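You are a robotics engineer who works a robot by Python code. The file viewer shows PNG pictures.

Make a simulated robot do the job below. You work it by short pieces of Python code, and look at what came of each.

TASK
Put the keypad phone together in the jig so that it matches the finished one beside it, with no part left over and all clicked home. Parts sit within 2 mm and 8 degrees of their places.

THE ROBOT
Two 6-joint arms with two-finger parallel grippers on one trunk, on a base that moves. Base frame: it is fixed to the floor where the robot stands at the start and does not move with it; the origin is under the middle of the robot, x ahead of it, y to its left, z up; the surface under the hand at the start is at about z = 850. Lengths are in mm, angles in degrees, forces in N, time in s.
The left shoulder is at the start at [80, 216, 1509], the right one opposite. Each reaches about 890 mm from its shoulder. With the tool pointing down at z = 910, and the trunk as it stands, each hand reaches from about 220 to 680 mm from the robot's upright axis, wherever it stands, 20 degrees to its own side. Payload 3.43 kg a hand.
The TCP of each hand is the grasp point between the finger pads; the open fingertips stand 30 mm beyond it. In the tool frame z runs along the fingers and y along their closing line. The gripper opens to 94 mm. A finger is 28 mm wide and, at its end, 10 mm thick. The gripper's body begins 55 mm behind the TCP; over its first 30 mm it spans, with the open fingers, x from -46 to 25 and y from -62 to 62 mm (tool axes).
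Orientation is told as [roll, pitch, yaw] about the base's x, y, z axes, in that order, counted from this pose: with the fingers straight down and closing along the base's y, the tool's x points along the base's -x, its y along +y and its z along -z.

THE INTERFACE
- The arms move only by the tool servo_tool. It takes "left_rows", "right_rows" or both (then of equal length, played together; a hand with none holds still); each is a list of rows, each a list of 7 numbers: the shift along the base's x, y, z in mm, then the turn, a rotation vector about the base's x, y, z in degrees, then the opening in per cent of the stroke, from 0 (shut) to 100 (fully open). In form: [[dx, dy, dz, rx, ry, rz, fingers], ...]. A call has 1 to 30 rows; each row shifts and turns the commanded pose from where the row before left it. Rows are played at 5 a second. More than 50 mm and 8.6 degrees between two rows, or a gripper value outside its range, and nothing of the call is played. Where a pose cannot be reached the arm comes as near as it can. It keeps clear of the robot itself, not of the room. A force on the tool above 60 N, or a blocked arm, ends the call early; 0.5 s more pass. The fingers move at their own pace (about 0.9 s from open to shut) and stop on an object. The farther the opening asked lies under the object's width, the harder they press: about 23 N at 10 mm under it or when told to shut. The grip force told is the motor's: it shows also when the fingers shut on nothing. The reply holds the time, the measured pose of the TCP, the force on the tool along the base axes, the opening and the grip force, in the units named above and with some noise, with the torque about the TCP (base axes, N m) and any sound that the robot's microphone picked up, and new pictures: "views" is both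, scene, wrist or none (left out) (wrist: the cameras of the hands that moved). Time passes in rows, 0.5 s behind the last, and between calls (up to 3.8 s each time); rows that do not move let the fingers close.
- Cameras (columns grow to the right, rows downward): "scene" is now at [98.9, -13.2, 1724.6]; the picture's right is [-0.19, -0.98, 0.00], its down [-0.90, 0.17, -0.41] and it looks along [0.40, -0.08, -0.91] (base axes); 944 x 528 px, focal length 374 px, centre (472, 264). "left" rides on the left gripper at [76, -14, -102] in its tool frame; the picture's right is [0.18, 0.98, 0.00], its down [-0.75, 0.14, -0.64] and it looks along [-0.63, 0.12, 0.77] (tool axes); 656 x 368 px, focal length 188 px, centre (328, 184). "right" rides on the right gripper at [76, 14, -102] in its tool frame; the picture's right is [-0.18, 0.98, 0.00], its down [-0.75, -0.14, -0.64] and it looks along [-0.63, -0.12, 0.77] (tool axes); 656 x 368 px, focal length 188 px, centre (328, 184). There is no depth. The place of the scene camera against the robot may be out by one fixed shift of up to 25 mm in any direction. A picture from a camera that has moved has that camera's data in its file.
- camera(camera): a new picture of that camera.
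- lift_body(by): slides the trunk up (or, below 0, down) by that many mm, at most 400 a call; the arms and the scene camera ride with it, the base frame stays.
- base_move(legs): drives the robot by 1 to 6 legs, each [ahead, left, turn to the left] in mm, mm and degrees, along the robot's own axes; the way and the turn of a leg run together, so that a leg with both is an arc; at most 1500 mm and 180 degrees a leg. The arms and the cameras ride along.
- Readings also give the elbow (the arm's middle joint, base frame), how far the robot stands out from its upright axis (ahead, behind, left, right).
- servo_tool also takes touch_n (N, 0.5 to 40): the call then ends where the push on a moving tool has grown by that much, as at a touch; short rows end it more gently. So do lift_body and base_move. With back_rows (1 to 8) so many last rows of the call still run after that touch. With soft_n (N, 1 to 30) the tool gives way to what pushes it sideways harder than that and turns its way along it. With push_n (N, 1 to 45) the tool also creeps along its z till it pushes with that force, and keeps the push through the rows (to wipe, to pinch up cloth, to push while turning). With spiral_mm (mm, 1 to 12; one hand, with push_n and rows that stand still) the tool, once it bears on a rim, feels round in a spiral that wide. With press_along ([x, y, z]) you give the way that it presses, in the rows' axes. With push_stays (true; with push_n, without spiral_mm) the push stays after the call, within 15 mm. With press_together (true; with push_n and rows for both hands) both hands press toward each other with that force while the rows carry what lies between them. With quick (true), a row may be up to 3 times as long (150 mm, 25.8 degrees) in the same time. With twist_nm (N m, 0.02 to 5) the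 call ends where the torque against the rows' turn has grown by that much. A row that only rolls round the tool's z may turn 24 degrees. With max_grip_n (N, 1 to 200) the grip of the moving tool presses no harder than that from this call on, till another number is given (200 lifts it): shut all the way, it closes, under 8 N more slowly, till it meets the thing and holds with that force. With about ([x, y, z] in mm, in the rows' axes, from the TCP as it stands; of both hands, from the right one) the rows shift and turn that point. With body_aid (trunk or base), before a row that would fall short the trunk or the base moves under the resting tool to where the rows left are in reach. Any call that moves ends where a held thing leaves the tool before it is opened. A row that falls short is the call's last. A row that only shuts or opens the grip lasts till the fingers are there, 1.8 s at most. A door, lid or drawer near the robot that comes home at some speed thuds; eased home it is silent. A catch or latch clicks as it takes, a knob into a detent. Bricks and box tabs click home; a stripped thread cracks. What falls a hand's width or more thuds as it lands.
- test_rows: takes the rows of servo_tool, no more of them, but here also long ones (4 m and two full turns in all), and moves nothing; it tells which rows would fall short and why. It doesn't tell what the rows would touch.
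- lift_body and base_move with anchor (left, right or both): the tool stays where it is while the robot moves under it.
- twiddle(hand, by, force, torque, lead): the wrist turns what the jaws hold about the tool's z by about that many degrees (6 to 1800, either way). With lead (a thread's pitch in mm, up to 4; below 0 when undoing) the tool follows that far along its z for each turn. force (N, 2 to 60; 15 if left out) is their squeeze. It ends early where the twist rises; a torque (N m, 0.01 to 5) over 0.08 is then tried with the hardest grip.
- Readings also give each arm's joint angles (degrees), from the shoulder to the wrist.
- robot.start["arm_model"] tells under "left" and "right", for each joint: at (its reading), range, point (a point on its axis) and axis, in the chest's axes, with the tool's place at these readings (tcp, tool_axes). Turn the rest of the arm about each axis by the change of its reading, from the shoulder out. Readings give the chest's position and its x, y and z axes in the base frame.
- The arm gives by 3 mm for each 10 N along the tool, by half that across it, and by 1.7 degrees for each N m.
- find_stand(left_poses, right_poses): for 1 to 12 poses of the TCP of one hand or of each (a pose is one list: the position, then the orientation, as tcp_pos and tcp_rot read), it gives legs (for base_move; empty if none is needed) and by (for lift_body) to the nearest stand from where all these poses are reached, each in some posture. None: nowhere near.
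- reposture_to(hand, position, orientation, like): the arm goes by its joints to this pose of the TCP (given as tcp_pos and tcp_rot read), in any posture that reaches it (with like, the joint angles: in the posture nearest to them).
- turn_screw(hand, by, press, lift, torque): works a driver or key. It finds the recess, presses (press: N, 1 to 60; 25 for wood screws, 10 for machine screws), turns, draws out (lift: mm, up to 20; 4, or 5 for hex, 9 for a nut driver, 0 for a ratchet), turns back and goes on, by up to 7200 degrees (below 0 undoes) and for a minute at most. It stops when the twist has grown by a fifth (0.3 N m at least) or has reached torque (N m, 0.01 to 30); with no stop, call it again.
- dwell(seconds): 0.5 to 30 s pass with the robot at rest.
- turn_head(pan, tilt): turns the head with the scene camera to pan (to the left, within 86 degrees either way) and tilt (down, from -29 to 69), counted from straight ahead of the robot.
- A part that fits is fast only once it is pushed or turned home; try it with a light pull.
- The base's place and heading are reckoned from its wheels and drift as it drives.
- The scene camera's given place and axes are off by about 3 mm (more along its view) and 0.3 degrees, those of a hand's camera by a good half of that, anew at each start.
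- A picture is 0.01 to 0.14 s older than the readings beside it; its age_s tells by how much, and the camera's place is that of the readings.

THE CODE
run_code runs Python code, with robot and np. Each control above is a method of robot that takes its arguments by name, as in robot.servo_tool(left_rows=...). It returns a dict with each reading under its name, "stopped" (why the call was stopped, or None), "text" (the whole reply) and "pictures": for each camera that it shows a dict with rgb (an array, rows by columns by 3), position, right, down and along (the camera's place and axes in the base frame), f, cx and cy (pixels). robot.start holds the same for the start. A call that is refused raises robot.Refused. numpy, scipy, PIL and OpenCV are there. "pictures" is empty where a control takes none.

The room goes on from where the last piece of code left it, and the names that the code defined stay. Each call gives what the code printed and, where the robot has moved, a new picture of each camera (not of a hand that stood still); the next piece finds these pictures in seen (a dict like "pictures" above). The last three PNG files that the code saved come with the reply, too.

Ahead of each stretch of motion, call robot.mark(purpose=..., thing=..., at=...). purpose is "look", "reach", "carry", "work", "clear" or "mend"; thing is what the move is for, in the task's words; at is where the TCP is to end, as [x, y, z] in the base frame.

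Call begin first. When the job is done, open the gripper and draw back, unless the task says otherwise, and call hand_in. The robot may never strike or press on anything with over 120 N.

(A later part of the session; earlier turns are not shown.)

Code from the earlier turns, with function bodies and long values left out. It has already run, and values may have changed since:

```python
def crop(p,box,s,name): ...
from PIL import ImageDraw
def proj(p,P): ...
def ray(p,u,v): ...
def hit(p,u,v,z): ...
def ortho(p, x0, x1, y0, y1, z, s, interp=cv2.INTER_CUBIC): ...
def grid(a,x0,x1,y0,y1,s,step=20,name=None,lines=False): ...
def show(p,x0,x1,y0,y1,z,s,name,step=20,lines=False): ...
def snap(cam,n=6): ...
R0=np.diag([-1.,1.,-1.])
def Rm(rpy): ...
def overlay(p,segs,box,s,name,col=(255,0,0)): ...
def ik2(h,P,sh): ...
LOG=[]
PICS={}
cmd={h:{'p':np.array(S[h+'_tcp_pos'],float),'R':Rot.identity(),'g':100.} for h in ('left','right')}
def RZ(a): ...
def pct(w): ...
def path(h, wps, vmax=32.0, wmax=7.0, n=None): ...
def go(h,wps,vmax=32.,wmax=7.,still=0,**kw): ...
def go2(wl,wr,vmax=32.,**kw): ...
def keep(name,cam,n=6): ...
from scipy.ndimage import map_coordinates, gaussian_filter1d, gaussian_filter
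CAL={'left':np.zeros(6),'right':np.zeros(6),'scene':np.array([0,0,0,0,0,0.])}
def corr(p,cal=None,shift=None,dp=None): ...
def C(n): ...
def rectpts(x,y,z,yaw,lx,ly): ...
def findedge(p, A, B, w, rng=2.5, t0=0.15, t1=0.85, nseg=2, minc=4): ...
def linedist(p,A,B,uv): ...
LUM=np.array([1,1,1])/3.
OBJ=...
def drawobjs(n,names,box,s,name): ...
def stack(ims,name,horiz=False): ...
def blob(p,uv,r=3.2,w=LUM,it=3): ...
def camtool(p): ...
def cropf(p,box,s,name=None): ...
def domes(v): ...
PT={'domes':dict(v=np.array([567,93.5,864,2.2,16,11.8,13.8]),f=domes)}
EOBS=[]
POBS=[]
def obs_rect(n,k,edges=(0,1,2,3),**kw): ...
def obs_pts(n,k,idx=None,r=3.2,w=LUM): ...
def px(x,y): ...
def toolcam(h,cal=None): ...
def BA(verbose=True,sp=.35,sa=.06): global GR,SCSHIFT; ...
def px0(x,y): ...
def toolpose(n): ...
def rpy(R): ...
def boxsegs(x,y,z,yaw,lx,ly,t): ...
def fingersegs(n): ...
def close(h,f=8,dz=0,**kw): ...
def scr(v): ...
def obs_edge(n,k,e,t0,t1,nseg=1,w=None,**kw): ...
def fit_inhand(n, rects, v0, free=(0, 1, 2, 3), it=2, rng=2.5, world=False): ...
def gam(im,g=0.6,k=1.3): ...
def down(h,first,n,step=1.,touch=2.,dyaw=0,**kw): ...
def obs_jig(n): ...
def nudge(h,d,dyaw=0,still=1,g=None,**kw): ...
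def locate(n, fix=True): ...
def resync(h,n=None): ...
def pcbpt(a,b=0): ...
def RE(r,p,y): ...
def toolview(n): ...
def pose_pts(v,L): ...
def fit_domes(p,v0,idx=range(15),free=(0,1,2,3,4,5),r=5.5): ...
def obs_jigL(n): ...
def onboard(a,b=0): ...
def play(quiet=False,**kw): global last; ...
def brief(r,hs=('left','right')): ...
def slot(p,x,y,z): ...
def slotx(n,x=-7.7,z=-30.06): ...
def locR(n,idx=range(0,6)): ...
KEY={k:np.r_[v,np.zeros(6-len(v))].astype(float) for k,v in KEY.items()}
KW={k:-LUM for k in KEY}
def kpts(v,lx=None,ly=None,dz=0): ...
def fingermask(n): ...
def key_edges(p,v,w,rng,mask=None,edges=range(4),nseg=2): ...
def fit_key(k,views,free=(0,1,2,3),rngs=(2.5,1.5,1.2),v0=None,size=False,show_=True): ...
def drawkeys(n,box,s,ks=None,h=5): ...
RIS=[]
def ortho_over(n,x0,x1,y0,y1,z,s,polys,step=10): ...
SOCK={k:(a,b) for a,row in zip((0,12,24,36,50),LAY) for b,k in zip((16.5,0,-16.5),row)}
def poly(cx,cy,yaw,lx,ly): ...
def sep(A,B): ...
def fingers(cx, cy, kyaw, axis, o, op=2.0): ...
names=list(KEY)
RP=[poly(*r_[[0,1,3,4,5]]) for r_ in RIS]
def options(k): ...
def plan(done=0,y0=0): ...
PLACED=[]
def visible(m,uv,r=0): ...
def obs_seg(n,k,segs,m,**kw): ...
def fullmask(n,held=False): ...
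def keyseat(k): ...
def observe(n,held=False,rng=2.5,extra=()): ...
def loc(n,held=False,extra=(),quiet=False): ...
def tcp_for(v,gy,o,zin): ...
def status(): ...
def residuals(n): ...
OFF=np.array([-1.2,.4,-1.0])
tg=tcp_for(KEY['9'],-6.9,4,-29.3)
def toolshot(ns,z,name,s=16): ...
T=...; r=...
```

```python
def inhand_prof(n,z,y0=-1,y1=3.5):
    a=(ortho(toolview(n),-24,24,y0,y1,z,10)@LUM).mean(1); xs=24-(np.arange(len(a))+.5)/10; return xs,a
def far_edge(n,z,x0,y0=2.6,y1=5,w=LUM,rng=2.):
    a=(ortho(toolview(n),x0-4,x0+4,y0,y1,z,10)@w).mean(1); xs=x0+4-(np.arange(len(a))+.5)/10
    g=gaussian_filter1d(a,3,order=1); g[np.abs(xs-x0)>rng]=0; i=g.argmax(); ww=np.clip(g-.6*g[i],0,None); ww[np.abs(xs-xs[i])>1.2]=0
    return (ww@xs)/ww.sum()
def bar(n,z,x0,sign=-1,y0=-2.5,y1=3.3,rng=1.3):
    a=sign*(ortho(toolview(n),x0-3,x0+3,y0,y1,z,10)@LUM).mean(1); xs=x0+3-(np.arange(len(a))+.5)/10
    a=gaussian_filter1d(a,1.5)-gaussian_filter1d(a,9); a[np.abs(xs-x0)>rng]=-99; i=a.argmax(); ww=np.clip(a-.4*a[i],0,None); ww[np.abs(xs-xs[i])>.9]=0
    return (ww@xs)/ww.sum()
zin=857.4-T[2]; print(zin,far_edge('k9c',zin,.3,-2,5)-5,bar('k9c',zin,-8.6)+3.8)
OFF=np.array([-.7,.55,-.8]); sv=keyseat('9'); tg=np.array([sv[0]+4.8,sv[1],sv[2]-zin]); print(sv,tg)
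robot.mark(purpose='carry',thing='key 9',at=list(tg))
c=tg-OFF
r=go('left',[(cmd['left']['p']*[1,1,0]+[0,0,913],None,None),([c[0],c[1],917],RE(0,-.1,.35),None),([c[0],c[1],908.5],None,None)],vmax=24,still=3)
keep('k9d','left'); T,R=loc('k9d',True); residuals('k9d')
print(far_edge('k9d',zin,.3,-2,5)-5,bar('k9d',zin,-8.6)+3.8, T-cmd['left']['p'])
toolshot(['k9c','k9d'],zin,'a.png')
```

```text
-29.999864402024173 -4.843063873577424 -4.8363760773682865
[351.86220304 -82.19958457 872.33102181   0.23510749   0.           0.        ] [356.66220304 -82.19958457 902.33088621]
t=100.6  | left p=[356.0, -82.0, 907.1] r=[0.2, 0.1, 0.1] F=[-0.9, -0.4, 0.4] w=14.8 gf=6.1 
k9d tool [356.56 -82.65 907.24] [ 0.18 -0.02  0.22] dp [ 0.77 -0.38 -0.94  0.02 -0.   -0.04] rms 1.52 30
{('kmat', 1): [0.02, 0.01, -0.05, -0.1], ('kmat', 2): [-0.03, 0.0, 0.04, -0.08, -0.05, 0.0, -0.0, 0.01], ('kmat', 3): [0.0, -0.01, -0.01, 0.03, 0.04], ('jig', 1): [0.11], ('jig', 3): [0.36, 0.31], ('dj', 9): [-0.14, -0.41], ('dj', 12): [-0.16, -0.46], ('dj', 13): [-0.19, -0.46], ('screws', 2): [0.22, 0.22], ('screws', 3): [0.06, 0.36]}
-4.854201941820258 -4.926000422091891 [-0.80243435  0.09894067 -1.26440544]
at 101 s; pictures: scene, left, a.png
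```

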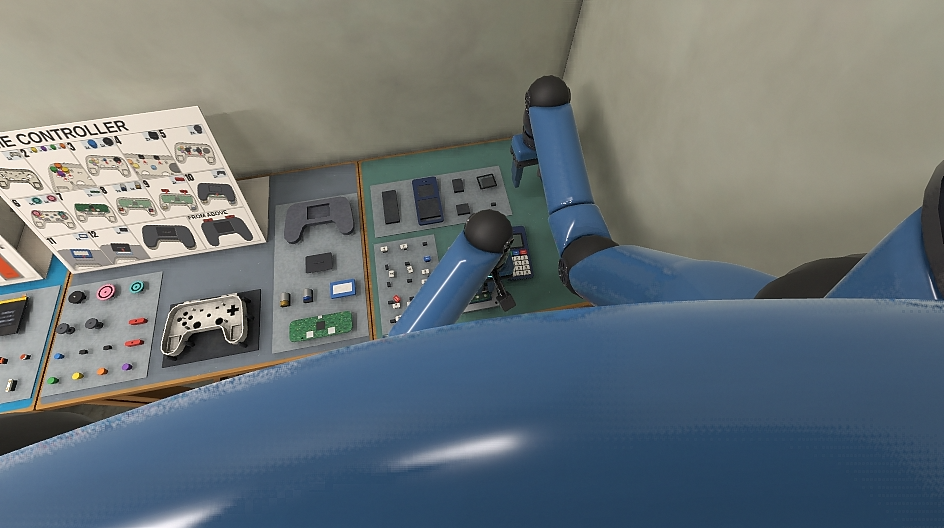

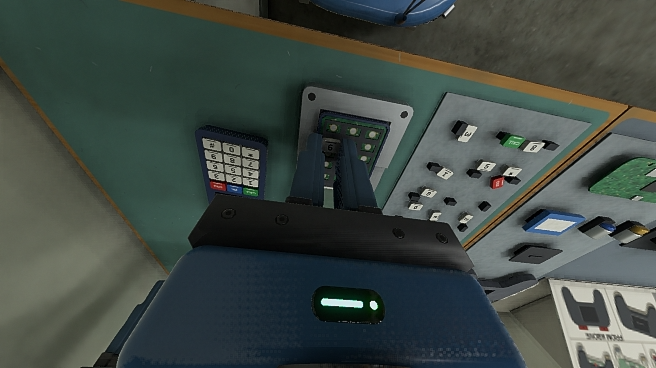

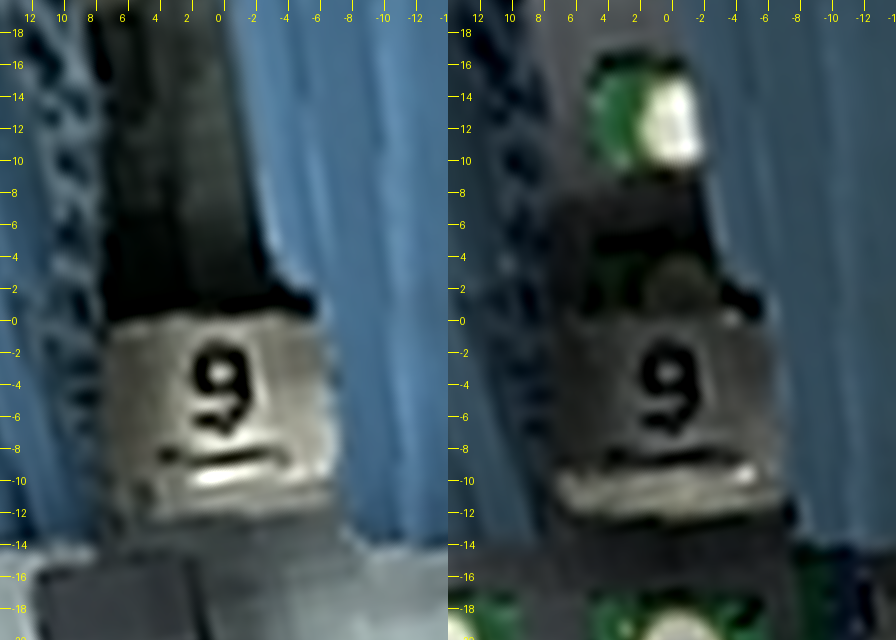

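```python
for n in ('r24','r26','r25'): EOBS[:]=[o for o in EOBS if not(o[0]==n and o[1]=='dspj')]
OBJ['dspj']['prior']=(OBJ['dspj']['v'].copy(),np.array([5,5,.4,1,.15,.15]))
OBJ['jig']['s']=.45
BA(False,sp=.6,sa=.05); status(); T,R=loc('k9d',True); residuals('k9d')
sv=keyseat('9'); P=T+R@R0@[-4.85,0,zin]; print('key',P,'seat',sv[:3])
```

```text
kmat [409.3   74.27 850.68  -0.04 215.83 142.05]
jig [393.   -65.33 862.37   0.02 158.03  88.34]
dspj [420.02 -65.49 869.12  -0.    34.07  38.12]
[339.72 -65.73 866.19   0.19  16.55  11.99  14.05] [393.03 -65.36 862.42  -0.05 143.88  74.12] [-0.54  0.57 -2.19 -0.07 -0.16  0.18]
k9d tool [356.48 -82.71 907.34] [ 0.18 -0.02  0.22] dp [ 0.69 -0.45 -0.83  0.02 -0.   -0.04] rms 1.27 30
{('kmat', 1): [0.02, 0.01, -0.04, -0.09], ('kmat', 2): [-0.04, -0.0, 0.04, -0.08, -0.05, 0.0, 0.0, 0.01], ('kmat', 3): [0.0, -0.0, -0.01, 0.03, 0.04], ('jig', 1): [0.12], ('jig', 3): [0.33, 0.29], ('dj', 9): [-0.11, -0.35], ('dj', 12): [-0.12, -0.38], ('dj', 13): [-0.13, -0.38], ('screws', 2): [0.15, 0.18], ('screws', 3): [0.04, 0.33]}
key [351.64249008 -82.63657636 877.34162762] seat [351.77954068 -82.18742415 872.48626627]
at 101 s; pictures: none, as the robot has not moved
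```

```python
POBS[:]=[o for o in POBS if not(o[0]=='l13' and o[1]=='dj')]
BA(False,sp=.6,sa=.05); status(); T,R=loc('k9d',True)
for n in ('k9d','l14','k9a','l13','l5','r16'): print(n); residuals(n)
sv=keyseat('9'); P=T+R@R0@[-4.85,0,zin]; print('key',P,'seat',sv[:3])
D=PT['dj']['f'](PT['dj']['v']); sg=[np.array([[d[0]+2.9*np.cos(a),d[1]+2.9*np.sin(a),d[2]] for a in np.linspace(0,6.29,24)]) for d in list(D[9:])+list(scr(PT['screws']['v'])[2:])]
gam(overlay(C('k9d'),sg,(295,80,420,165),14,None),.7,1.2).save('a.png')
```

```text
kmat [409.35  74.34 850.59  -0.04 216.02 142.17]
jig [393.   -65.36 862.31   0.01 158.16  88.35]
dspj [420.04 -65.46 869.11  -0.    34.08  38.12]
[339.76 -65.63 866.28   0.19  16.55  11.99  14.04] [393.04 -65.39 862.34  -0.05 144.    74.16] [-0.56  0.55 -2.24 -0.08 -0.16  0.19]
k9d tool [356.46 -82.69 907.28] [ 0.18 -0.02  0.23] dp [ 0.67 -0.41 -0.9   0.01 -0.   -0.03] rms 0.84 30
k9d
{('kmat', 1): [0.07, 0.05, -0.0, -0.05], ('kmat', 2): [-0.03, 0.0, 0.04, -0.08, -0.05, 0.0, -0.0, 0.01], ('kmat', 3): [0.02, 0.01, -0.01, 0.03, 0.04], ('jig', 1): [0.17], ('jig', 3): [0.29, 0.23], ('dj', 9): [-0.03, -0.18], ('dj', 12): [-0.03, -0.2], ('dj', 13): [-0.04, -0.2], ('screws', 2): [0.06, 0.14], ('screws', 3): [-0.01, 0.3]}
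l14
{('kmat', 1): [0.08, 0.07, 0.07, 0.08, 0.09], ('kmat', 2): [-0.01, 0.01, 0.04, 0.03, -0.03, -0.0, -0.01, -0.05], ('kmat', 3): [0.09], ('dj', 0): [-0.1, -0.09], ('dj', 1): [-0.03, -0.13], ('dj', 2): [-0.17, -0.08], ('dj', 3): [-0.06, -0.03], ('dj', 4): [-0.03, -0.04], ('dj', 5): [0.08, 0.01], ('dj', 6): [-0.04, -0.02], ('dj', 7): [0.04, -0.04], ('dj', 8): [-0.01, -0.02], ('dj', 9): [0.07, 0.08], ('dj', 10): [0.1, 0.1], ('dj', 11): [0.07, 0.05], ('dj', 12): [0.09, 0.12], ('dj', 13): [0.27, 0.25], ('dj', 14): [0.16, 0.12], ('screws', 2): [-0.13, -0.21], ('screws', 3): [-0.14, -0.17]}
k9a
{('kmat', 0): [0.1], ('kmat', 1): [0.02, -0.05, -0.02, -0.04, -0.11], ('kmat', 3): [0.01, -0.05, -0.08, -0.06, -0.17], ('dspj', 0): [0.04, 0.02], ('dspj', 1): [-0.08, -0.08], ('dspj', 2): [-0.07, -0.11], ('dspj', 3): [0.07, 0.05], ('jig', 1): [-0.07, -0.12], ('jig', 0): [0.14, 0.1, 0.08], ('dj', 0): [-0.22, -0.06], ('dj', 1): [-0.14, -0.12], ('screws', 0): [0.03, 0.06], ('screws', 1): [0.18, 0.06]}
l13
{('jig', 3): [0.34, 0.29], ('jig', 2): [0.03, 0.15, 0.26], ('kmat', 1): [0.04, 0.04, 0.01, 0.04, -0.02], ('kmat', 2): [-0.01, 0.04, 0.01, -0.07, 0.03, -0.08, 0.07, 0.07], ('kmat', 3): [-0.08, -0.06, -0.02, 0.01, 0.0, 0.05], ('screws', 2): [-0.14, 0.04], ('screws', 3): [0.04, 0.13]}
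l5
{('bj1', 0): [-0.15, -0.13], ('bj1', 1): [-0.07, -0.38], ('bj1', 2): [-0.21, -0.15], ('bj1', 3): [-0.38, -0.06], ('bj2', 0): [-0.13, -0.03], ('bj2', 1): [-0.04, -0.29], ('bj2', 2): [-0.23, -0.21], ('bj2', 3): [-0.26, -0.26], ('jig', 1): [0.16, 0.13, 0.12, 0.14], ('jig', 3): [0.08], ('jig', 0): [-0.18], ('kmat', 2): [0.0, 0.04, -0.02, 0.03, -0.0, 0.02], ('kmat', 3): [0.04, 0.08, 0.07, -0.03, -0.0, -0.01, -0.01], ('screws', 1): [0.01, -0.31], ('screws', 3): [0.26, -0.04]}
r16
{('jig', 1): [0.27, 0.33], ('jig', 3): [-0.36], ('jig', 0): [-0.15, -0.18], ('kmat', 0): [0.62, -0.09], ('kmat', 1): [0.27, 0.26, 0.21, 0.24], ('kmat', 3): [0.06, 0.06, 0.05, 0.08, -0.24], ('dj', 0): [0.21, 0.1], ('dj', 1): [0.28, -0.06], ('dj', 2): [0.13, 0.1], ('dj', 3): [0.15, 0.02], ('dj', 4): [0.13, 0.01], ('dj', 5): [-0.03, 0.2], ('dj', 6): [0.06, -0.04], ('dj', 7): [0.12, -0.01], ('dj', 8): [0.05, 0.06], ('dj', 9): [0.14, -0.11], ('dj', 10): [-0.01, -0.02], ('dj', 11): [-0.05, 0.01], ('dj', 12): [-0.01, -0.34], ('dj', 13): [0.01, -0.04], ('dj', 14): [-0.06, 0.06]}
key [351.6176438  -82.61412485 877.27770558] seat [351.81525285 -82.09184533 872.58319543]
at 101 s; pictures: a.png
```

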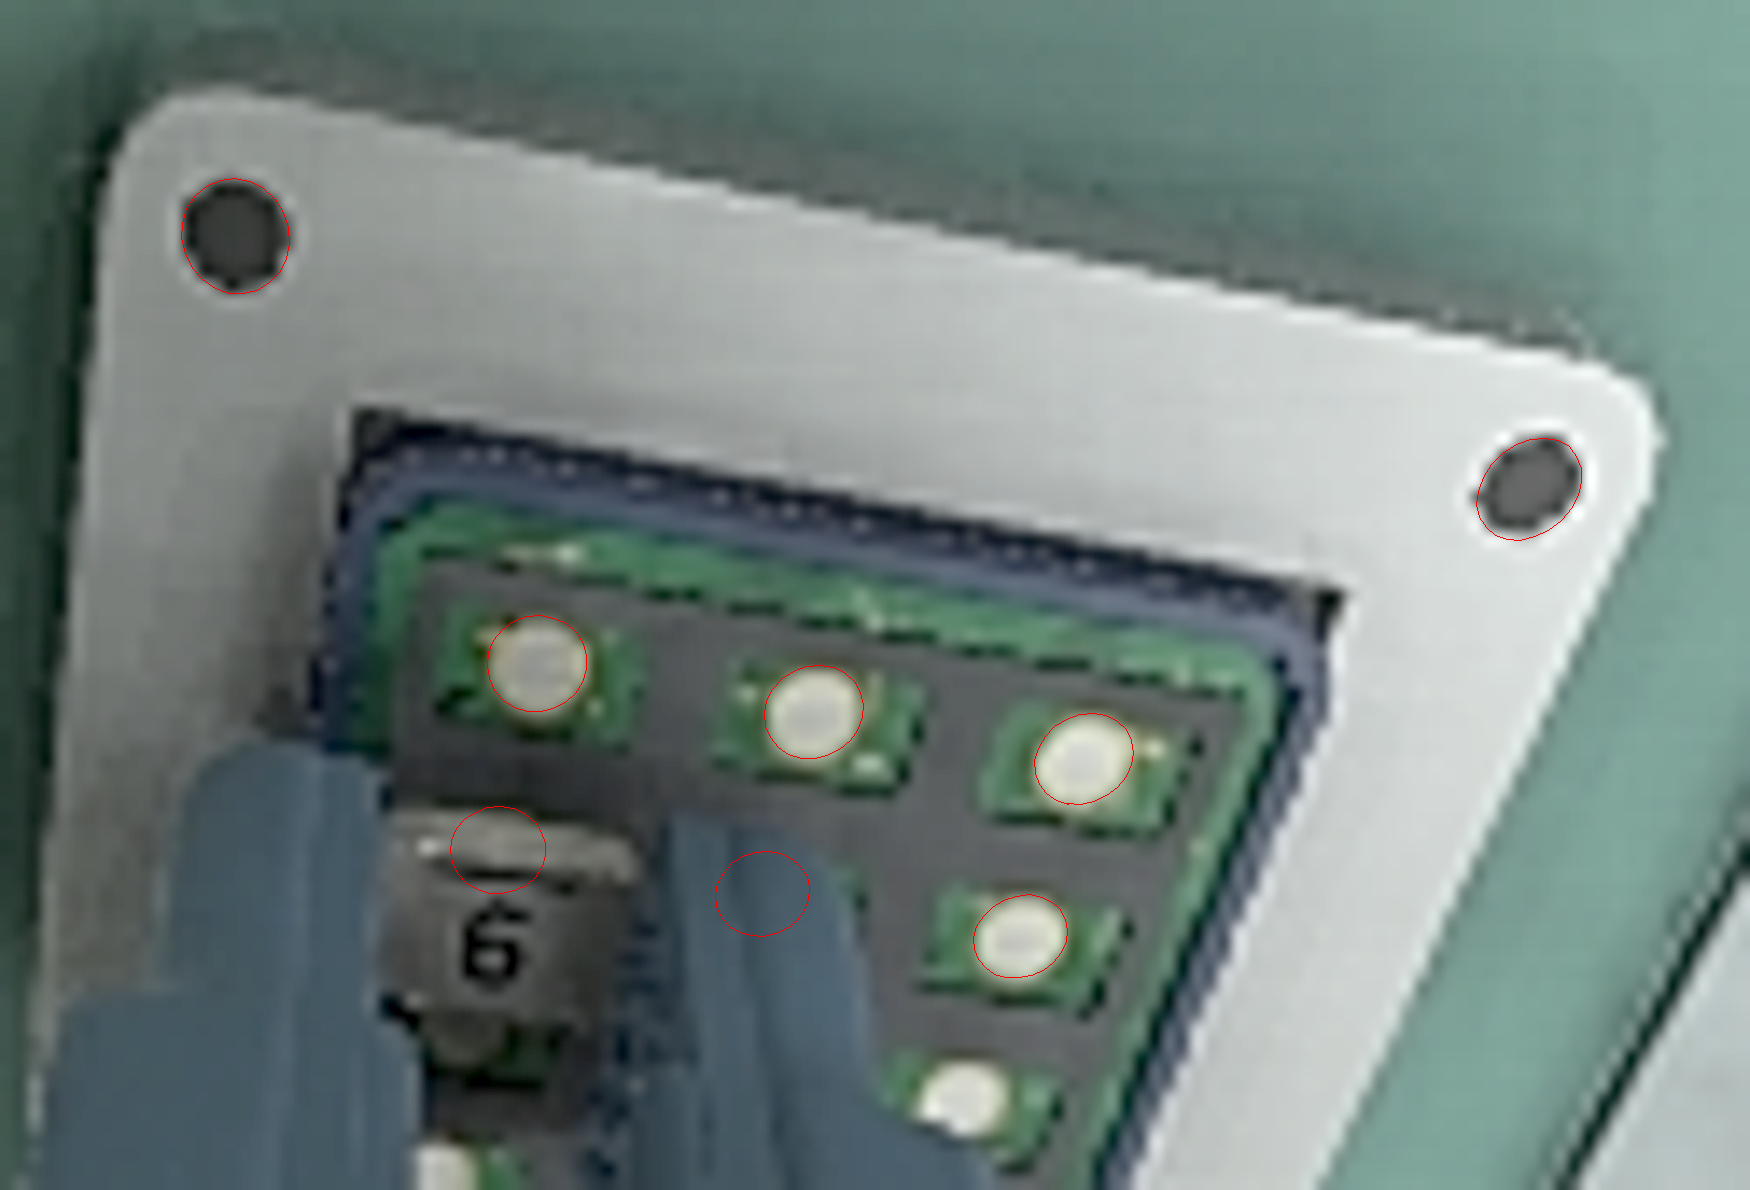

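```python
g=cmd['left']['g']
r=play(left_rows=[[.25,.25,-1,0,0,0,g],[0,0,-.8,0,0,0,g]]+[[0,0,-.55,0,0,0,g]]*13,touch_n=5)
keep('k9e','left'); T,R=loc('k9e',True); xi=bar('k9e',zin,-8.6)+3.8; P=T+R@R0@[xi,0,zin]; print('key',P,'seat',sv[:3],xi,cmd['left']['p'])
gam(cropf(PICS['k9e'],(295,100,390,175),12),.6,1.2).save('a.png')
```

```text
t=103.9 stopped in row 14 (left hand): the force on the tool changed by as muc | left p=[357.0, -81.9, 901.3] r=[0.2, 0.1, 0.1] F=[-0.1, 0.0, 0.4] w=14.8 gf=6.4 
k9e tool [356.91 -82.74 901.6 ] [0.05 0.05 0.2 ] dp [-0.54  0.3  -0.55 -0.01  0.    0.04] rms 0.6 30
key [352.13711604 -82.7269367  871.60319951] seat [351.81525285 -82.09184533 872.58319543] -4.750021942959937 [357.61220304 -82.49958457 901.3       ]
at 104 s; pictures: scene, left, a.png
```

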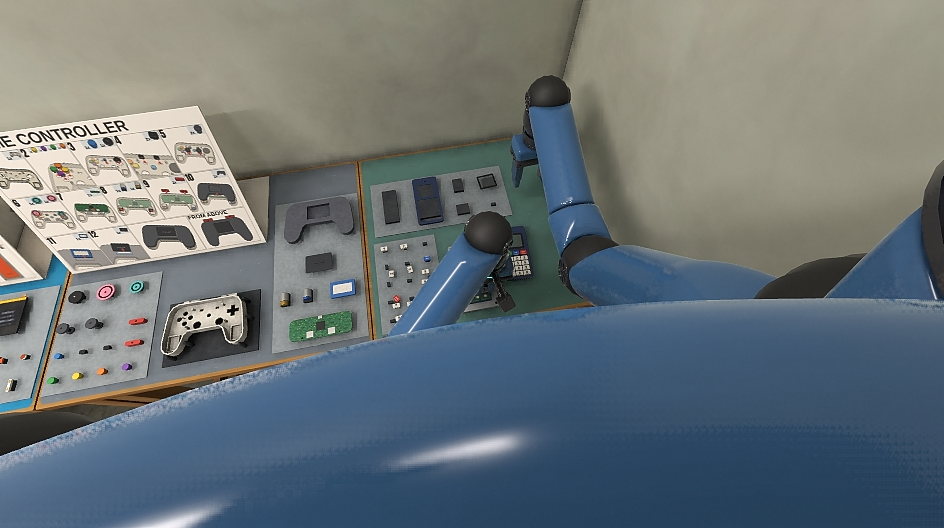

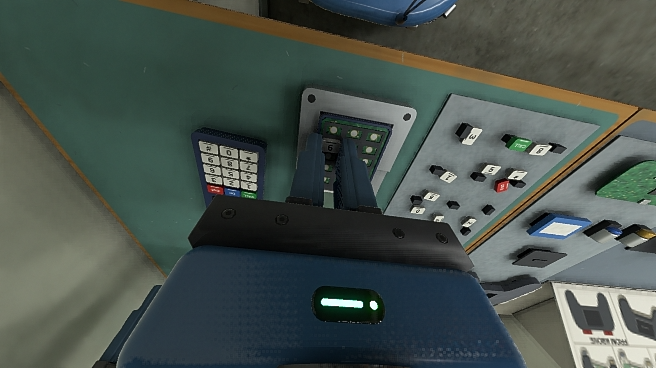

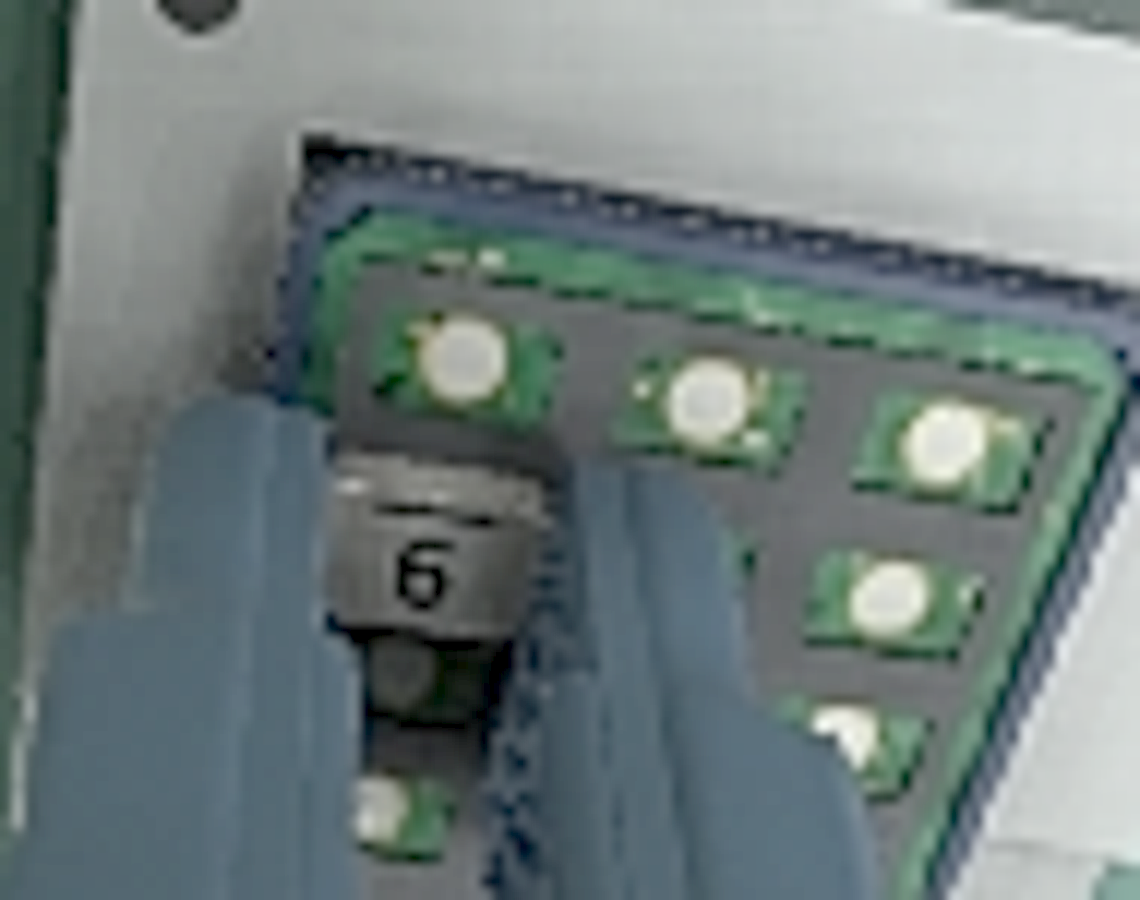

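```python
robot.mark(purpose='work',thing='key 9',at=[356.9,-82.7,901.5])
r=play(left_rows=[[0,0,-.8,0,0,0,g]]*8,touch_n=10,max_grip_n=16)
keep('k9f','left'); T,R=loc('k9f',True); xi=bar('k9f',zin,-8.6)+3.8; P=T+R@R0@[xi,0,zin]; print('key',P,'seat',sv[:3],xi,cmd['left']['p'])
```

```text
t=106.2 stopped in row 8 (left hand): the force on the tool changed by as much | left p=[356.3, -82.8, 899.8] r=[0.1, 0.0, 0.2] F=[0.5, -0.1, 3.1] w=14.2 gf=13.8 HEARD: SNAP
k9f tool [356.85 -82.37 900.13] [-0.   -0.04  0.26] dp [ 0.34 -0.82 -0.83 -0.03  0.   -0.03] rms 0.64 28
key [352.99025945 -82.38929378 870.12497314] seat [351.81525285 -82.09184533 872.58319543] -3.882158512994632 [357.61220304 -82.49958457 899.8       ]
at 106 s; pictures: scene
```

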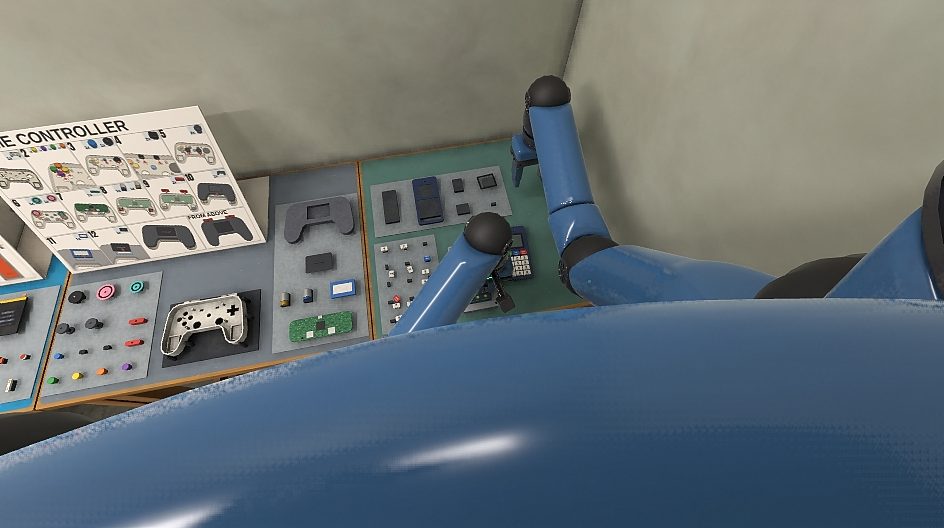

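```python
PLACED.append('9')
import inspect
def options(k):
    v=KEY[k]; out=[]; high=v[2]>862
    for axis in (0,1):
        for o in np.arange(-12,12.1,1):
            best=None
            for dy in ((0,) if high else (0,3,-3,6,-6)):
                F=fingers(v[0],v[1],v[3]+dy,axis,o,2+abs(dy)*.06)
                clr=9 if high else min(sep(f,q) for f in F for q in RP)
                sc=min(clr,2.5)-abs(dy)*.12
                if best is None or sc>best[0]: best=(sc,clr,dy,F)
            sc,clr,dy,F=best
            if clr<1: continue
            pb=sum(1<<j for j,k2 in enumerate(names) if k2!=k and (not high or KEY[k2][2]>862) and min(sep(f,poly(KEY[k2][0],KEY[k2][1],KEY[k2][3],10,15)) for f in F)<1)
            Fp=fingers(*SOCK[k],0,axis,o,1.7)
            qb=sum(1<<j for j,k2 in enumerate(names) if k2!=k and min(sep(f,poly(*SOCK[k2],0,10,15)) for f in Fp)<1.2)
            out.append(dict(axis=axis,o=float(o),dy=dy,clr=round(float(clr),1),pb=pb,qb=qb,c=(2.5-sc)*.3+max(0,abs(o)-(10,8)[axis])*.06+abs(o)*.002))
    keepo={}
    for a in out:
        kk=(a['axis'],a['pb'],a['qb'],np.sign(a['o']))
        if kk not in keepo or a['c']<keepo[kk]['c']: keepo[kk]=a
    return list(keepo.values())
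def plan(y0=0):
    done=sum(1<<names.index(k) for k in PLACED); moves=[]
    for j,k in enumerate(names):
        if k in PLACED: continue
        for a in options(k):
            for py in (0,90,-90,-180):
                if (py//90)%2!=a['axis']: continue
                flip=py in (-90,-180); o=-a['o'] if flip else a['o']
                gy=KEY[k][3]+a['dy']+py
                for g_ in (gy-360,gy,gy+360):
                    if -184<=g_<=128: moves.append((j,a,py,g_,o,a['c']+abs(g_-py)/200+(.08 if o<-4 else 0)+(.1 if py else 0)))
    layer={(done,y0):(0,())}
    for step in range(15-len(PLACED)):
        nxt={}
        for (m,y),(c,pth) in layer.items():
            for mv in moves:
                j,a,py,g_,o,cc=mv
                if m>>j&1 or a['pb']&~m: continue
                c2=c+cc+abs(g_-y)/200+(1 if a['qb']&m else 0); key=(m|1<<j,py)
                if key not in nxt or c2<nxt[key][0]: nxt[key]=(c2,pth+((mv,bool(a['qb']&m)),))
        layer=dict(sorted(nxt.items(),key=lambda kv:kv[1][0])[:12000])
    c,pth=min(layer.values(),key=lambda t:t[0]); print('cost',round(c,2)); P=[]
    for (j,a,py,g_,o,cc),dr in pth:
        P.append(dict(k=names[j],gy=round(float(g_),1),py=py,o=o,axis=a['axis'],dy=a['dy'],clr=a['clr'],drop=dr)); print(P[-1])
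    return P
for k in ('3','1','8','*','5','END','CALL'): fit_key(k,['k9d','k9e'],free=(0,1,3),rngs=(2,1.3)); print('   was',KEY[k].round(1))
PLAN=plan()
```

```text
3 [328.1   36.47 857.4   89.51   0.     0.  ] [] n 15 med 0.11
   was [328.2  35.9 857.4  89.6   0.    0. ]
1 [371.57  42.47 857.4  -17.27   0.     0.  ] [] n 16 med 0.06
   was [371.7  42.2 857.4 -16.2   0.    0. ]
8 [328.51 105.68 857.4    6.71   0.     0.  ] [] n 16 med 0.08
   was [328.8 105.5 857.4   5.    0.    0. ]
* [356.96 108.81 857.4    3.67   0.     0.  ] [] n 16 med 0.09
   was [357.1 108.5 857.4   2.4   0.    0. ]
5 [355.96  78.01 857.4  181.8    0.     0.  ] [] n 15 med 0.06
   was [356.1  77.6 857.4 181.1   0.    0. ]
END [373.04 105.9  857.4  -56.11   0.     0.  ] [] n 16 med 0.1
   was [372.9 105.7 857.4 -55.5   0.    0. ]
CALL [324.76  74.14 865.5   -1.1    0.     0.  ] [] n 16 med 0.1
   was [325.2  73.9 865.5  -0.2   0.    0. ]
cost 13.69
{'k': '5', 'gy': 1.1, 'py': -180, 'o': -10.0, 'axis': 0, 'dy': 0, 'clr': 3.1, 'drop': False}
{'k': '4', 'gy': -97.0, 'py': -90, 'o': -7.0, 'axis': 1, 'dy': 0, 'clr': 9.0, 'drop': False}
{'k': '3', 'gy': -90.4, 'py': -180, 'o': -12.0, 'axis': 0, 'dy': 0, 'clr': 2.7, 'drop': False}
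{'k': 'OK', 'gy': -181.8, 'py': 0, 'o': 7.0, 'axis': 0, 'dy': 0, 'clr': 9.0, 'drop': False}
{'k': '7', 'gy': 3.9, 'py': 0, 'o': -9.0, 'axis': 0, 'dy': 0, 'clr': 9.0, 'drop': False}
{'k': '#', 'gy': 8.4, 'py': 90, 'o': -4.0, 'axis': 1, 'dy': 0, 'clr': 2.7, 'drop': True}
{'k': 'CALL', 'gy': 89.8, 'py': 90, 'o': 7.0, 'axis': 1, 'dy': 0, 'clr': 9.0, 'drop': False}
{'k': '8', 'gy': 95.0, 'py': 90, 'o': -8.0, 'axis': 1, 'dy': 0, 'clr': 3.3, 'drop': True}
{'k': '1', 'gy': 73.8, 'py': 90, 'o': 6.0, 'axis': 1, 'dy': 0, 'clr': 2.5, 'drop': True}
{'k': '2', 'gy': 86.1, 'py': 0, 'o': -12.0, 'axis': 0, 'dy': 3, 'clr': 2.2, 'drop': True}
{'k': '*', 'gy': 2.4, 'py': 0, 'o': -10.0, 'axis': 0, 'dy': 0, 'clr': 2.6, 'drop': False}
{'k': '0', 'gy': 1.7, 'py': 0, 'o': 5.0, 'axis': 0, 'dy': 0, 'clr': 2.8, 'drop': True}
{'k': '6', 'gy': -8.2, 'py': 0, 'o': -10.0, 'axis': 0, 'dy': 0, 'clr': 2.9, 'drop': True}
{'k': 'END', 'gy': -58.5, 'py': 0, 'o': 1.0, 'axis': 0, 'dy': -3, 'clr': 2.8, 'drop': True}
at 106 s; pictures: none, as the robot has not moved
```

```python
for h in cmd: cmd[h]['e']=cmd[h]['R'].as_euler('xyz',degrees=True)
def epath(h,wps,vmax=26.,wmax=8.2):
    # wps: (pos or None, euler or None, opening or None); eased, corners rounded
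    c=cmd[h]; P=[np.r_[c['p'],c['e'],c['g']]]
    for p,e,g in wps:
        a=P[-1].copy()
        if p is not None: a[:3]=p
        if e is not None: a[3:6]=e
        if g is not None: a[6]=pct(g)
        P.append(a)
    P=np.array(P); D=np.diff(P,axis=0)
    seg=np.maximum(np.maximum(np.linalg.norm(D[:,:3],axis=1)/vmax,np.linalg.norm(D[:,3:6],axis=1)/wmax),0.8)
    s=np.r_[0,np.cumsum(seg)]; n=int(np.ceil(s[-1]+1.7))
    w=np.minimum(np.minimum(np.arange(1,n+1),np.arange(n,0,-1))/2.5,1); u=np.cumsum(w)/w.sum()*s[-1]
    ev=lambda t:np.array([np.interp(t,s,a) for a in P.T]).T
    rad=np.minimum(0.6,np.minimum(u,s[-1]-u)); V=np.mean([ev(u+k*rad) for k in np.linspace(-1,1,7)],0)
    # the opening changes in one step per leg (small steps go by way of a wider one)
    V[:,6]=P[np.minimum(np.searchsorted(s,u-.3),len(P)-1).clip(1),6]
    rows=[];a=P[0]
    for v in V:
        rows.append([float(x) for x in list(v[:3]-a[:3])+list((RE(*v[3:6])*RE(*a[3:6]).inv()).as_rotvec(degrees=True))+[v[6]]]); a=v
    return rows,P[-1]
def ego(h,wps,vmax=26.,wmax=8.2,still=0,pre=(),**kw):
    rows,end=epath(h,wps,vmax,wmax); rows=[list(x) for x in pre]+rows; rows+=[[0,0,0,0,0,0,rows[-1][6]]]*max(0,min(still,30-len(rows)))
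    for i in range(0,len(rows),30):
        r=play(**{h+'_rows':rows[i:i+30]},**kw)
        if r['stopped']: break
    if not r['stopped']: cmd[h]['e']=end[3:6]
    else:
        e=cmd[h]['R'].as_euler('xyz',degrees=True); e[2]+=360*np.round((end[5]-e[2])/360); cmd[h]['e']=e
    return r
OFFS={}
def offs(where,yaw):
    c=[(abs(y-yaw)+(0 if w==where else 50),o) for (w,y),o in OFFS.items()]; return min(c,key=lambda t:t[0])[1].copy()
def learn(where,yaw,o,gain=.5):
    k=(where,int(round(yaw/45)*45)); OFFS[k]=offs(where,yaw)*(1-gain)+np.array(o)*gain
OFFS[('mat',0)]=np.array([-.8,.65,-.7]); OFFS[('jig',0)]=np.array([-.75,.05,-.9])
def keyw(st): return (15,10)[st['axis']]
def zin_for(st): return -30.2 if st['drop'] else -29.7
def approach(st,release=None):
    k=st['k']; tg=tcp_for(KEY[k],st['gy'],st['o'],zin_for(st)); c=tg-offs('mat',st['gy']); p=cmd['left']['p']; e=cmd['left']['e']; y1=st['gy']
    robot.mark(purpose='reach',thing='key '+k,at=list(tg))
    zt=max(c[2]+19,913)
    r=ego('left',[([p[0],p[1],max(p[2],912)],None,None),([c[0],c[1],zt],[0,-.1,y1+.2],keyw(st)+9),(c+[0,0,12],None,None)],still=2)
    n='k%s_a'%k; keep(n,'left'); T,R=loc(n); print('off',(T-cmd['left']['p']).round(2))
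    v=fit_key(k,[n],free=(0,1,3),rngs=(2,1.3)); print('   was',KEY[k].round(2))
    pl=[(kpts(KEY[k2]),(255,0,0)) for k2 in KEY if k2 not in PLACED]+[(rectpts(*r_),(0,255,255)) for r_ in RIS]+[(np.c_[f,np.full(4,KEY[k][2]-2)],(255,255,0)) for f in fingers(KEY[k][0],KEY[k][1],st['gy']-90*st['axis'],st['axis'],st['o'])]
    x,y,z=KEY[k][:3]; ims=[gam(ortho_over(n,x-32,x+32,y-32,y+32,z,12,pl),.7,1.2)]
    ims.append(gam(show(C(n),315,465,-105,-25,872,5,None,10),.8,1.1)); stack(ims,'a.png',True)
    return T,v
def let_go(st):
    robot.mark(purpose='clear',thing='key '+st['k'],at=list(cmd['left']['p']+[0,0,10]))
    return play(left_rows=[[0,0,0,0,0,0,pct(keyw(st)+3.6)]])
KEY['5'][:2]=[356.0,77.9]; KEY['3'][:2]=[328.1,36.3]; KEY['1'][:2]=[371.6,42.4]; KEY['*'][:2]=[357,108.7]; KEY['8'][:4]=[328.6,105.6,857.4,5.8]; KEY['CALL'][:2]=[324.9,74.1]
r=let_go(dict(k='9',axis=0))
st=PLAN[0]; st['o']=-9.3; T,v=approach(st)
```

```text
t=107.7  | left p=[355.5, -81.4, 898.9] r=[0.2, 0.0, 0.2] F=[-0.2, 0.9, 1.3] w=18.2 gf=0.1 
t=110.2  | left p=[346.2, 75.4, 900.7] r=[-0.2, 0.1, 1.2] F=[0.0, -0.3, -1.0] w=24.2 gf=0.1 
k5_a tool [346.37  76.78 900.1 ] [-0.14 -0.01  1.19] dp [ 0.45 -0.05 -0.88 -0.04  0.    0.  ] rms 0.58 28
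off [-1.14 -0.29  0.3 ]
5 [356.2   78.08 857.4  182.78   0.     0.  ] [] n 7 med 0.05
   was [356.    77.9  857.4  181.08   0.     0.  ]
at 110 s; pictures: scene, left, a.png
```

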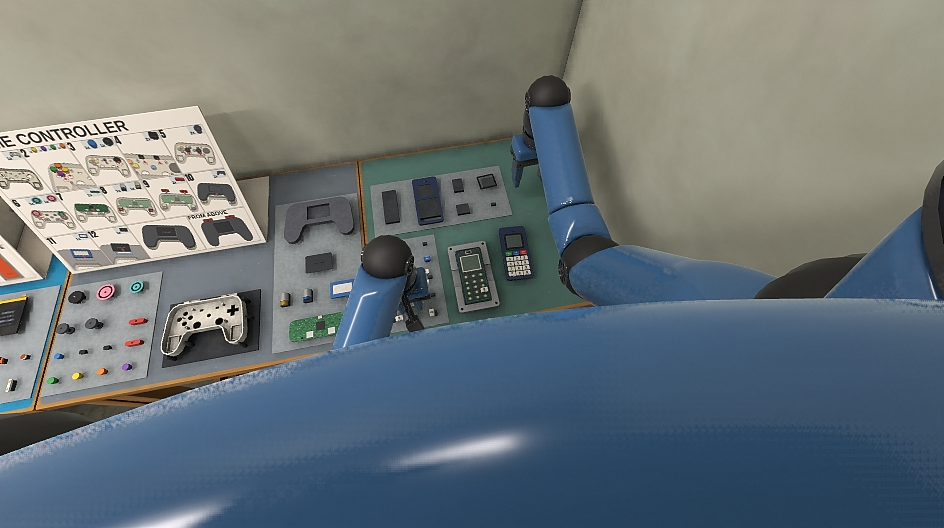

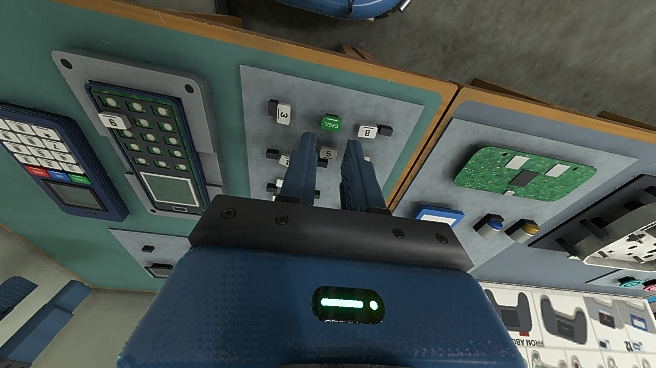

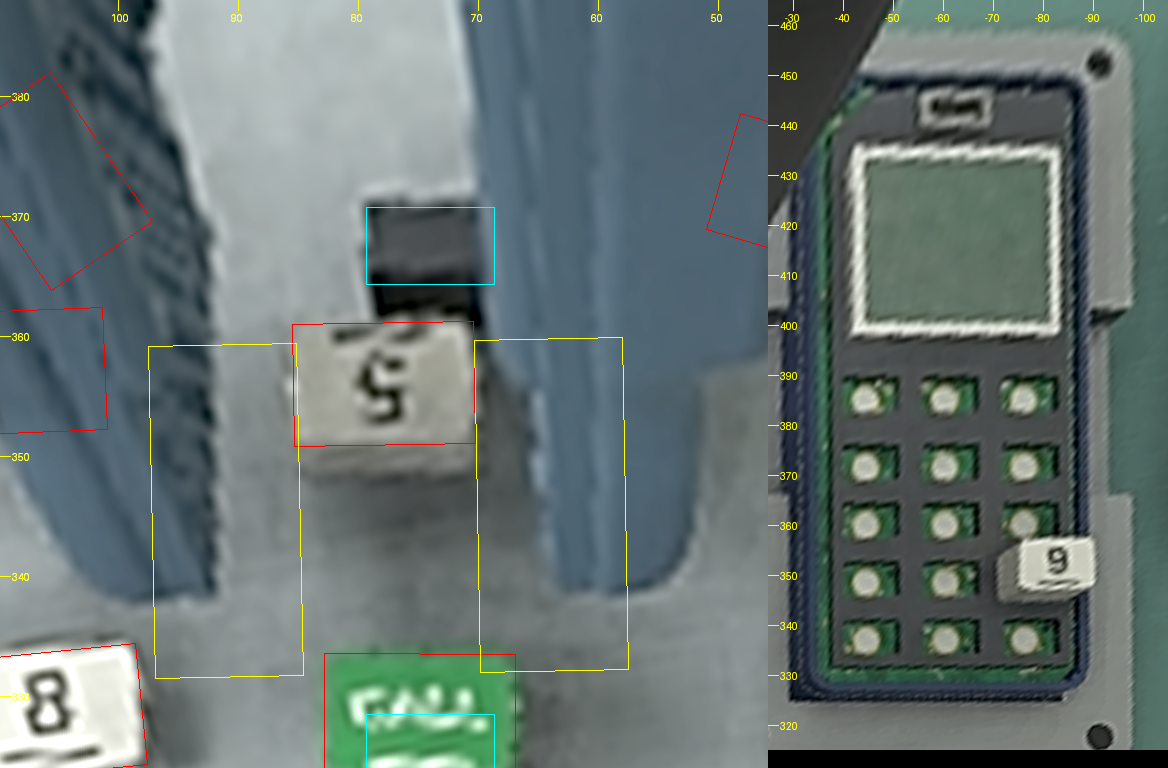

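```python
def key_inhand(n,st,x0=None):
    k=st['k']; hl=(5.,7.5)[st['axis']]; z=st['zin']; x0=st['xin'] if x0 is None else x0
    band=(0,4.5) if st['axis']==0 else (1.8,4.0)
    return far_edge(n,z,x0+hl,*band,w=-KW[k],rng=1.6)-hl
def grasp(st,T,v=None,f=13,gain=.5):
    k=st['k']
    if v is not None and np.abs(v[:2]-KEY[k][:2]).max()<1: KEY[k][:2]=(KEY[k][:2]+v[:2])/2
    tg=tcp_for(KEY[k],st['gy'],st['o'],zin_for(st)); o0=offs('mat',st['gy']); o=o0*(1-gain)+gain*(T-cmd['left']['p']); c=tg-o
    r=ego('left',[(c+[0,0,8],None,keyw(st)+4),(c,None,None)],vmax=3.2,still=2,touch_n=4)
    n='k%s_b'%k; keep(n,'left'); T,R=loc(n); print('want',tg.round(2),'off',(T-cmd['left']['p']).round(2))
    if r['stopped']: print('STOPPED'); return False
    learn('mat',st['gy'],T-cmd['left']['p'])
    dz=tg[2]-T[2]
    r=close('left',f,dz*.8 if abs(dz)>.45 else 0)
    n2='k%s_c'%k; keep(n2,'left'); T,R=loc(n2,True); q=(R@R0).T@(KEY[k][:3]-T); st['zin']=q[2]; st['xin']=q[0]
    xe=key_inhand(n2,st); print('in hand by world',q.round(2),'by edge',round(xe,2),'w',r['left_gripper_width'])
    st['xw']=q[0]
    if abs(xe-q[0])<1: st['xin']=xe
    toolshot([n,n2],st['zin'],'b.png')
    return abs(r['left_gripper_width']-(keyw(st)-.6))<.8
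ok=grasp(st,T,v); print(ok,st)
```

```text
t=112.0  | left p=[348.2, 77.3, 887.4] r=[-0.2, 0.1, 1.2] F=[1.3, -0.2, -0.6] w=19.1 gf=0.1 
k5_b tool [347.27  78.68 888.13] [-0.15  0.03  1.2 ] dp [-0.08  0.36 -0.   -0.01 -0.03 -0.1 ] rms 0.48 26
want [346.8   77.81 887.1 ] off [-0.49  1.05  0.83]
t=113.2  | left p=[345.8, 78.8, 887.0] r=[-0.2, 0.0, 1.2] F=[0.5, -0.4, 0.9] w=14.5 gf=13.6 
k5_c tool [346.96  78.72 886.88] [-0.17 -0.09  1.19] dp [ 0.3   0.54 -0.7   0.05  0.03 -0.14] rms 0.51 26
in hand by world [  9.08  -0.84 -29.49] by edge 7.53 w 14.5
True {'k': '5', 'gy': 1.1, 'py': -180, 'o': -9.3, 'axis': 0, 'dy': 0, 'clr': 3.1, 'drop': False, 'zin': np.float64(-29.49402598095567), 'xin': np.float64(9.075606617152772), 'xw': np.float64(9.075606617152772)}
at 113 s; pictures: scene, left, b.png
```

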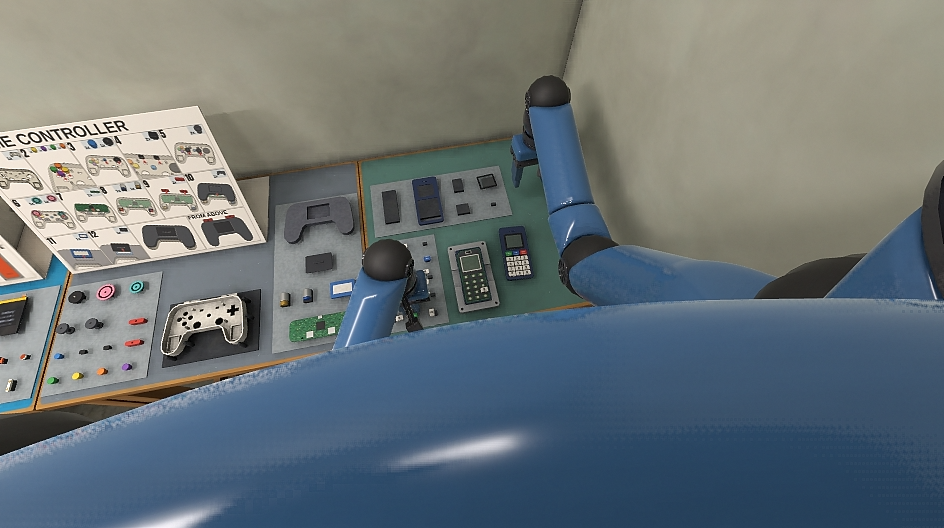

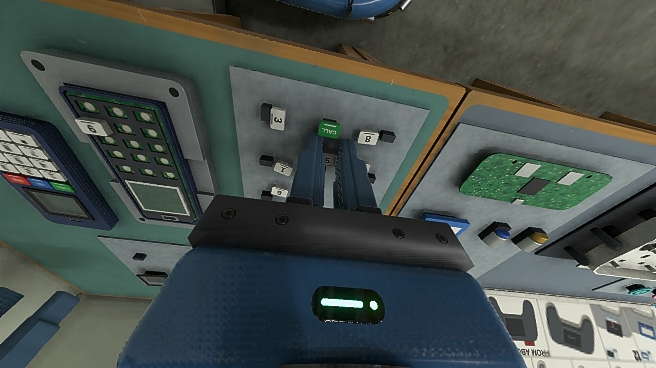

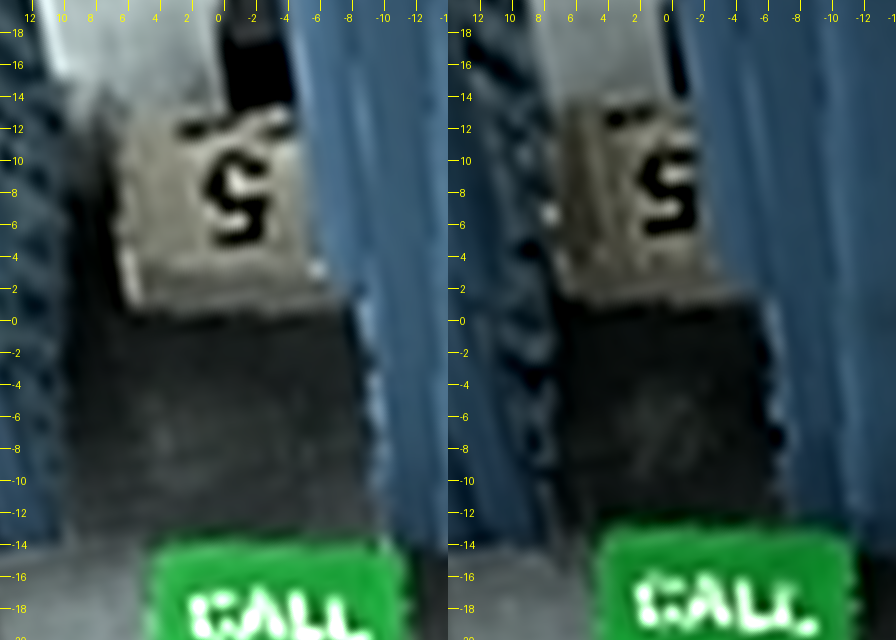

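```python
def keyseat(k): return np.r_[onboard(*SOCK[k]),PT['dj']['v'][2]+5.55,PT['dj']['v'][3],0,0]
def toolshot(ns,z,name,s=14,st=None):
    ims=[]
    for n in ns:
        a=ortho(toolview(n),-22,22,-14,14,z,s); lo,hi=np.percentile(a,2),np.percentile(a[:,int(s*8):-int(s*12)],99)
        im=grid((a-lo)/(hi-lo)*240,-22,22,-14,14,s,2); d=ImageDraw.Draw(im)
        if st:
            hl=(5.,7.5)[st['axis']]; x=st['xin']; cz=toolview(n)['position']; xb=cz[0]+(x-hl-cz[0])*(cz[2]-z)/(cz[2]-z+4.5)
            for xx,col in ((x+hl,(255,0,0)),(x,(0,255,255)),(xb,(255,0,0))):
                for y0,y1 in ((9,5.5),(-5.5,-9)): d.line([((14-y0)*s,(22-xx)*s),((14-y1)*s,(22-xx)*s)],fill=col)
        ims.append(im)
    if name: stack(ims,name,True)
    return ims
def key_now(n,st):
    T,R=loc(n,True); P=T+R@R0@[st['xin'],0,st['zin']]; e=keyseat(st['k'])[:3]-P
    print('key',P.round(2),'to seat',e.round(2),'off',(T-cmd['left']['p']).round(2)); return T,e
def carry(st):
    k=st['k']; sv=keyseat(k); yaw=st['py']+sv[3]; tg=sv[:3]-RZ(yaw).apply([st['xin'],0,st['zin']]); c=tg-offs('jig',st['py']); p=cmd['left']['p']
    robot.mark(purpose='carry',thing='key '+k,at=list(tg))
    zt=max(913,p[2]+16)
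    r=ego('left',[([p[0],p[1],zt],None,None),([c[0],c[1],max(zt,c[2]+14)],[0,-.1,yaw+.1],None),(c+[0,0,7.5],None,None)],vmax=24,still=2)
    n='k%s_d'%k; keep(n,'left'); T,e=key_now(n,st)
    ims=toolshot(['k%s_c'%k,n],st['zin'],None,st=st); stack(ims+[gam(cropf(PICS[n],(270,70,410,200),5),.7,1.2)],'a.png',True)
    return T,e
T,e=carry(st); residuals('k5_d')
```

```text
t=118.9  | left p=[371.0, -65.2, 907.6] r=[-0.2, 0.1, -179.8] F=[0.2, -0.3, -0.6] w=14.5 gf=13.8 
k5_d tool [371.98 -65.35 908.21] [  -0.23   -0.06 -179.88] dp [ 1.47  0.1   0.68  0.08 -0.02 -0.07] rms 1.37 35
key [362.88 -65.25 878.72] to seat [ 0.89 -0.3  -6.89] off [-1.6   0.23 -1.52]
{('kmat', 1): [0.16, 0.24, 0.24, 0.31, 0.36], ('kmat', 2): [-0.1, -0.08, -0.09, -0.06, -0.03, -0.05, -0.01, 0.03], ('kmat', 3): [0.07, 0.11, 0.12, 0.12], ('dspj', 0): [0.56, 0.55], ('dspj', 1): [-0.04, -0.02], ('dspj', 2): [-0.29, -0.26], ('dspj', 3): [0.21, 0.26], ('jig', 1): [0.15, 0.25], ('jig', 3): [-0.36, 0.02], ('dj', 0): [-0.19, 0.1], ('dj', 2): [-0.09, 0.57], ('screws', 1): [-0.04, 0.11]}
at 119 s; pictures: scene, left, a.png
```

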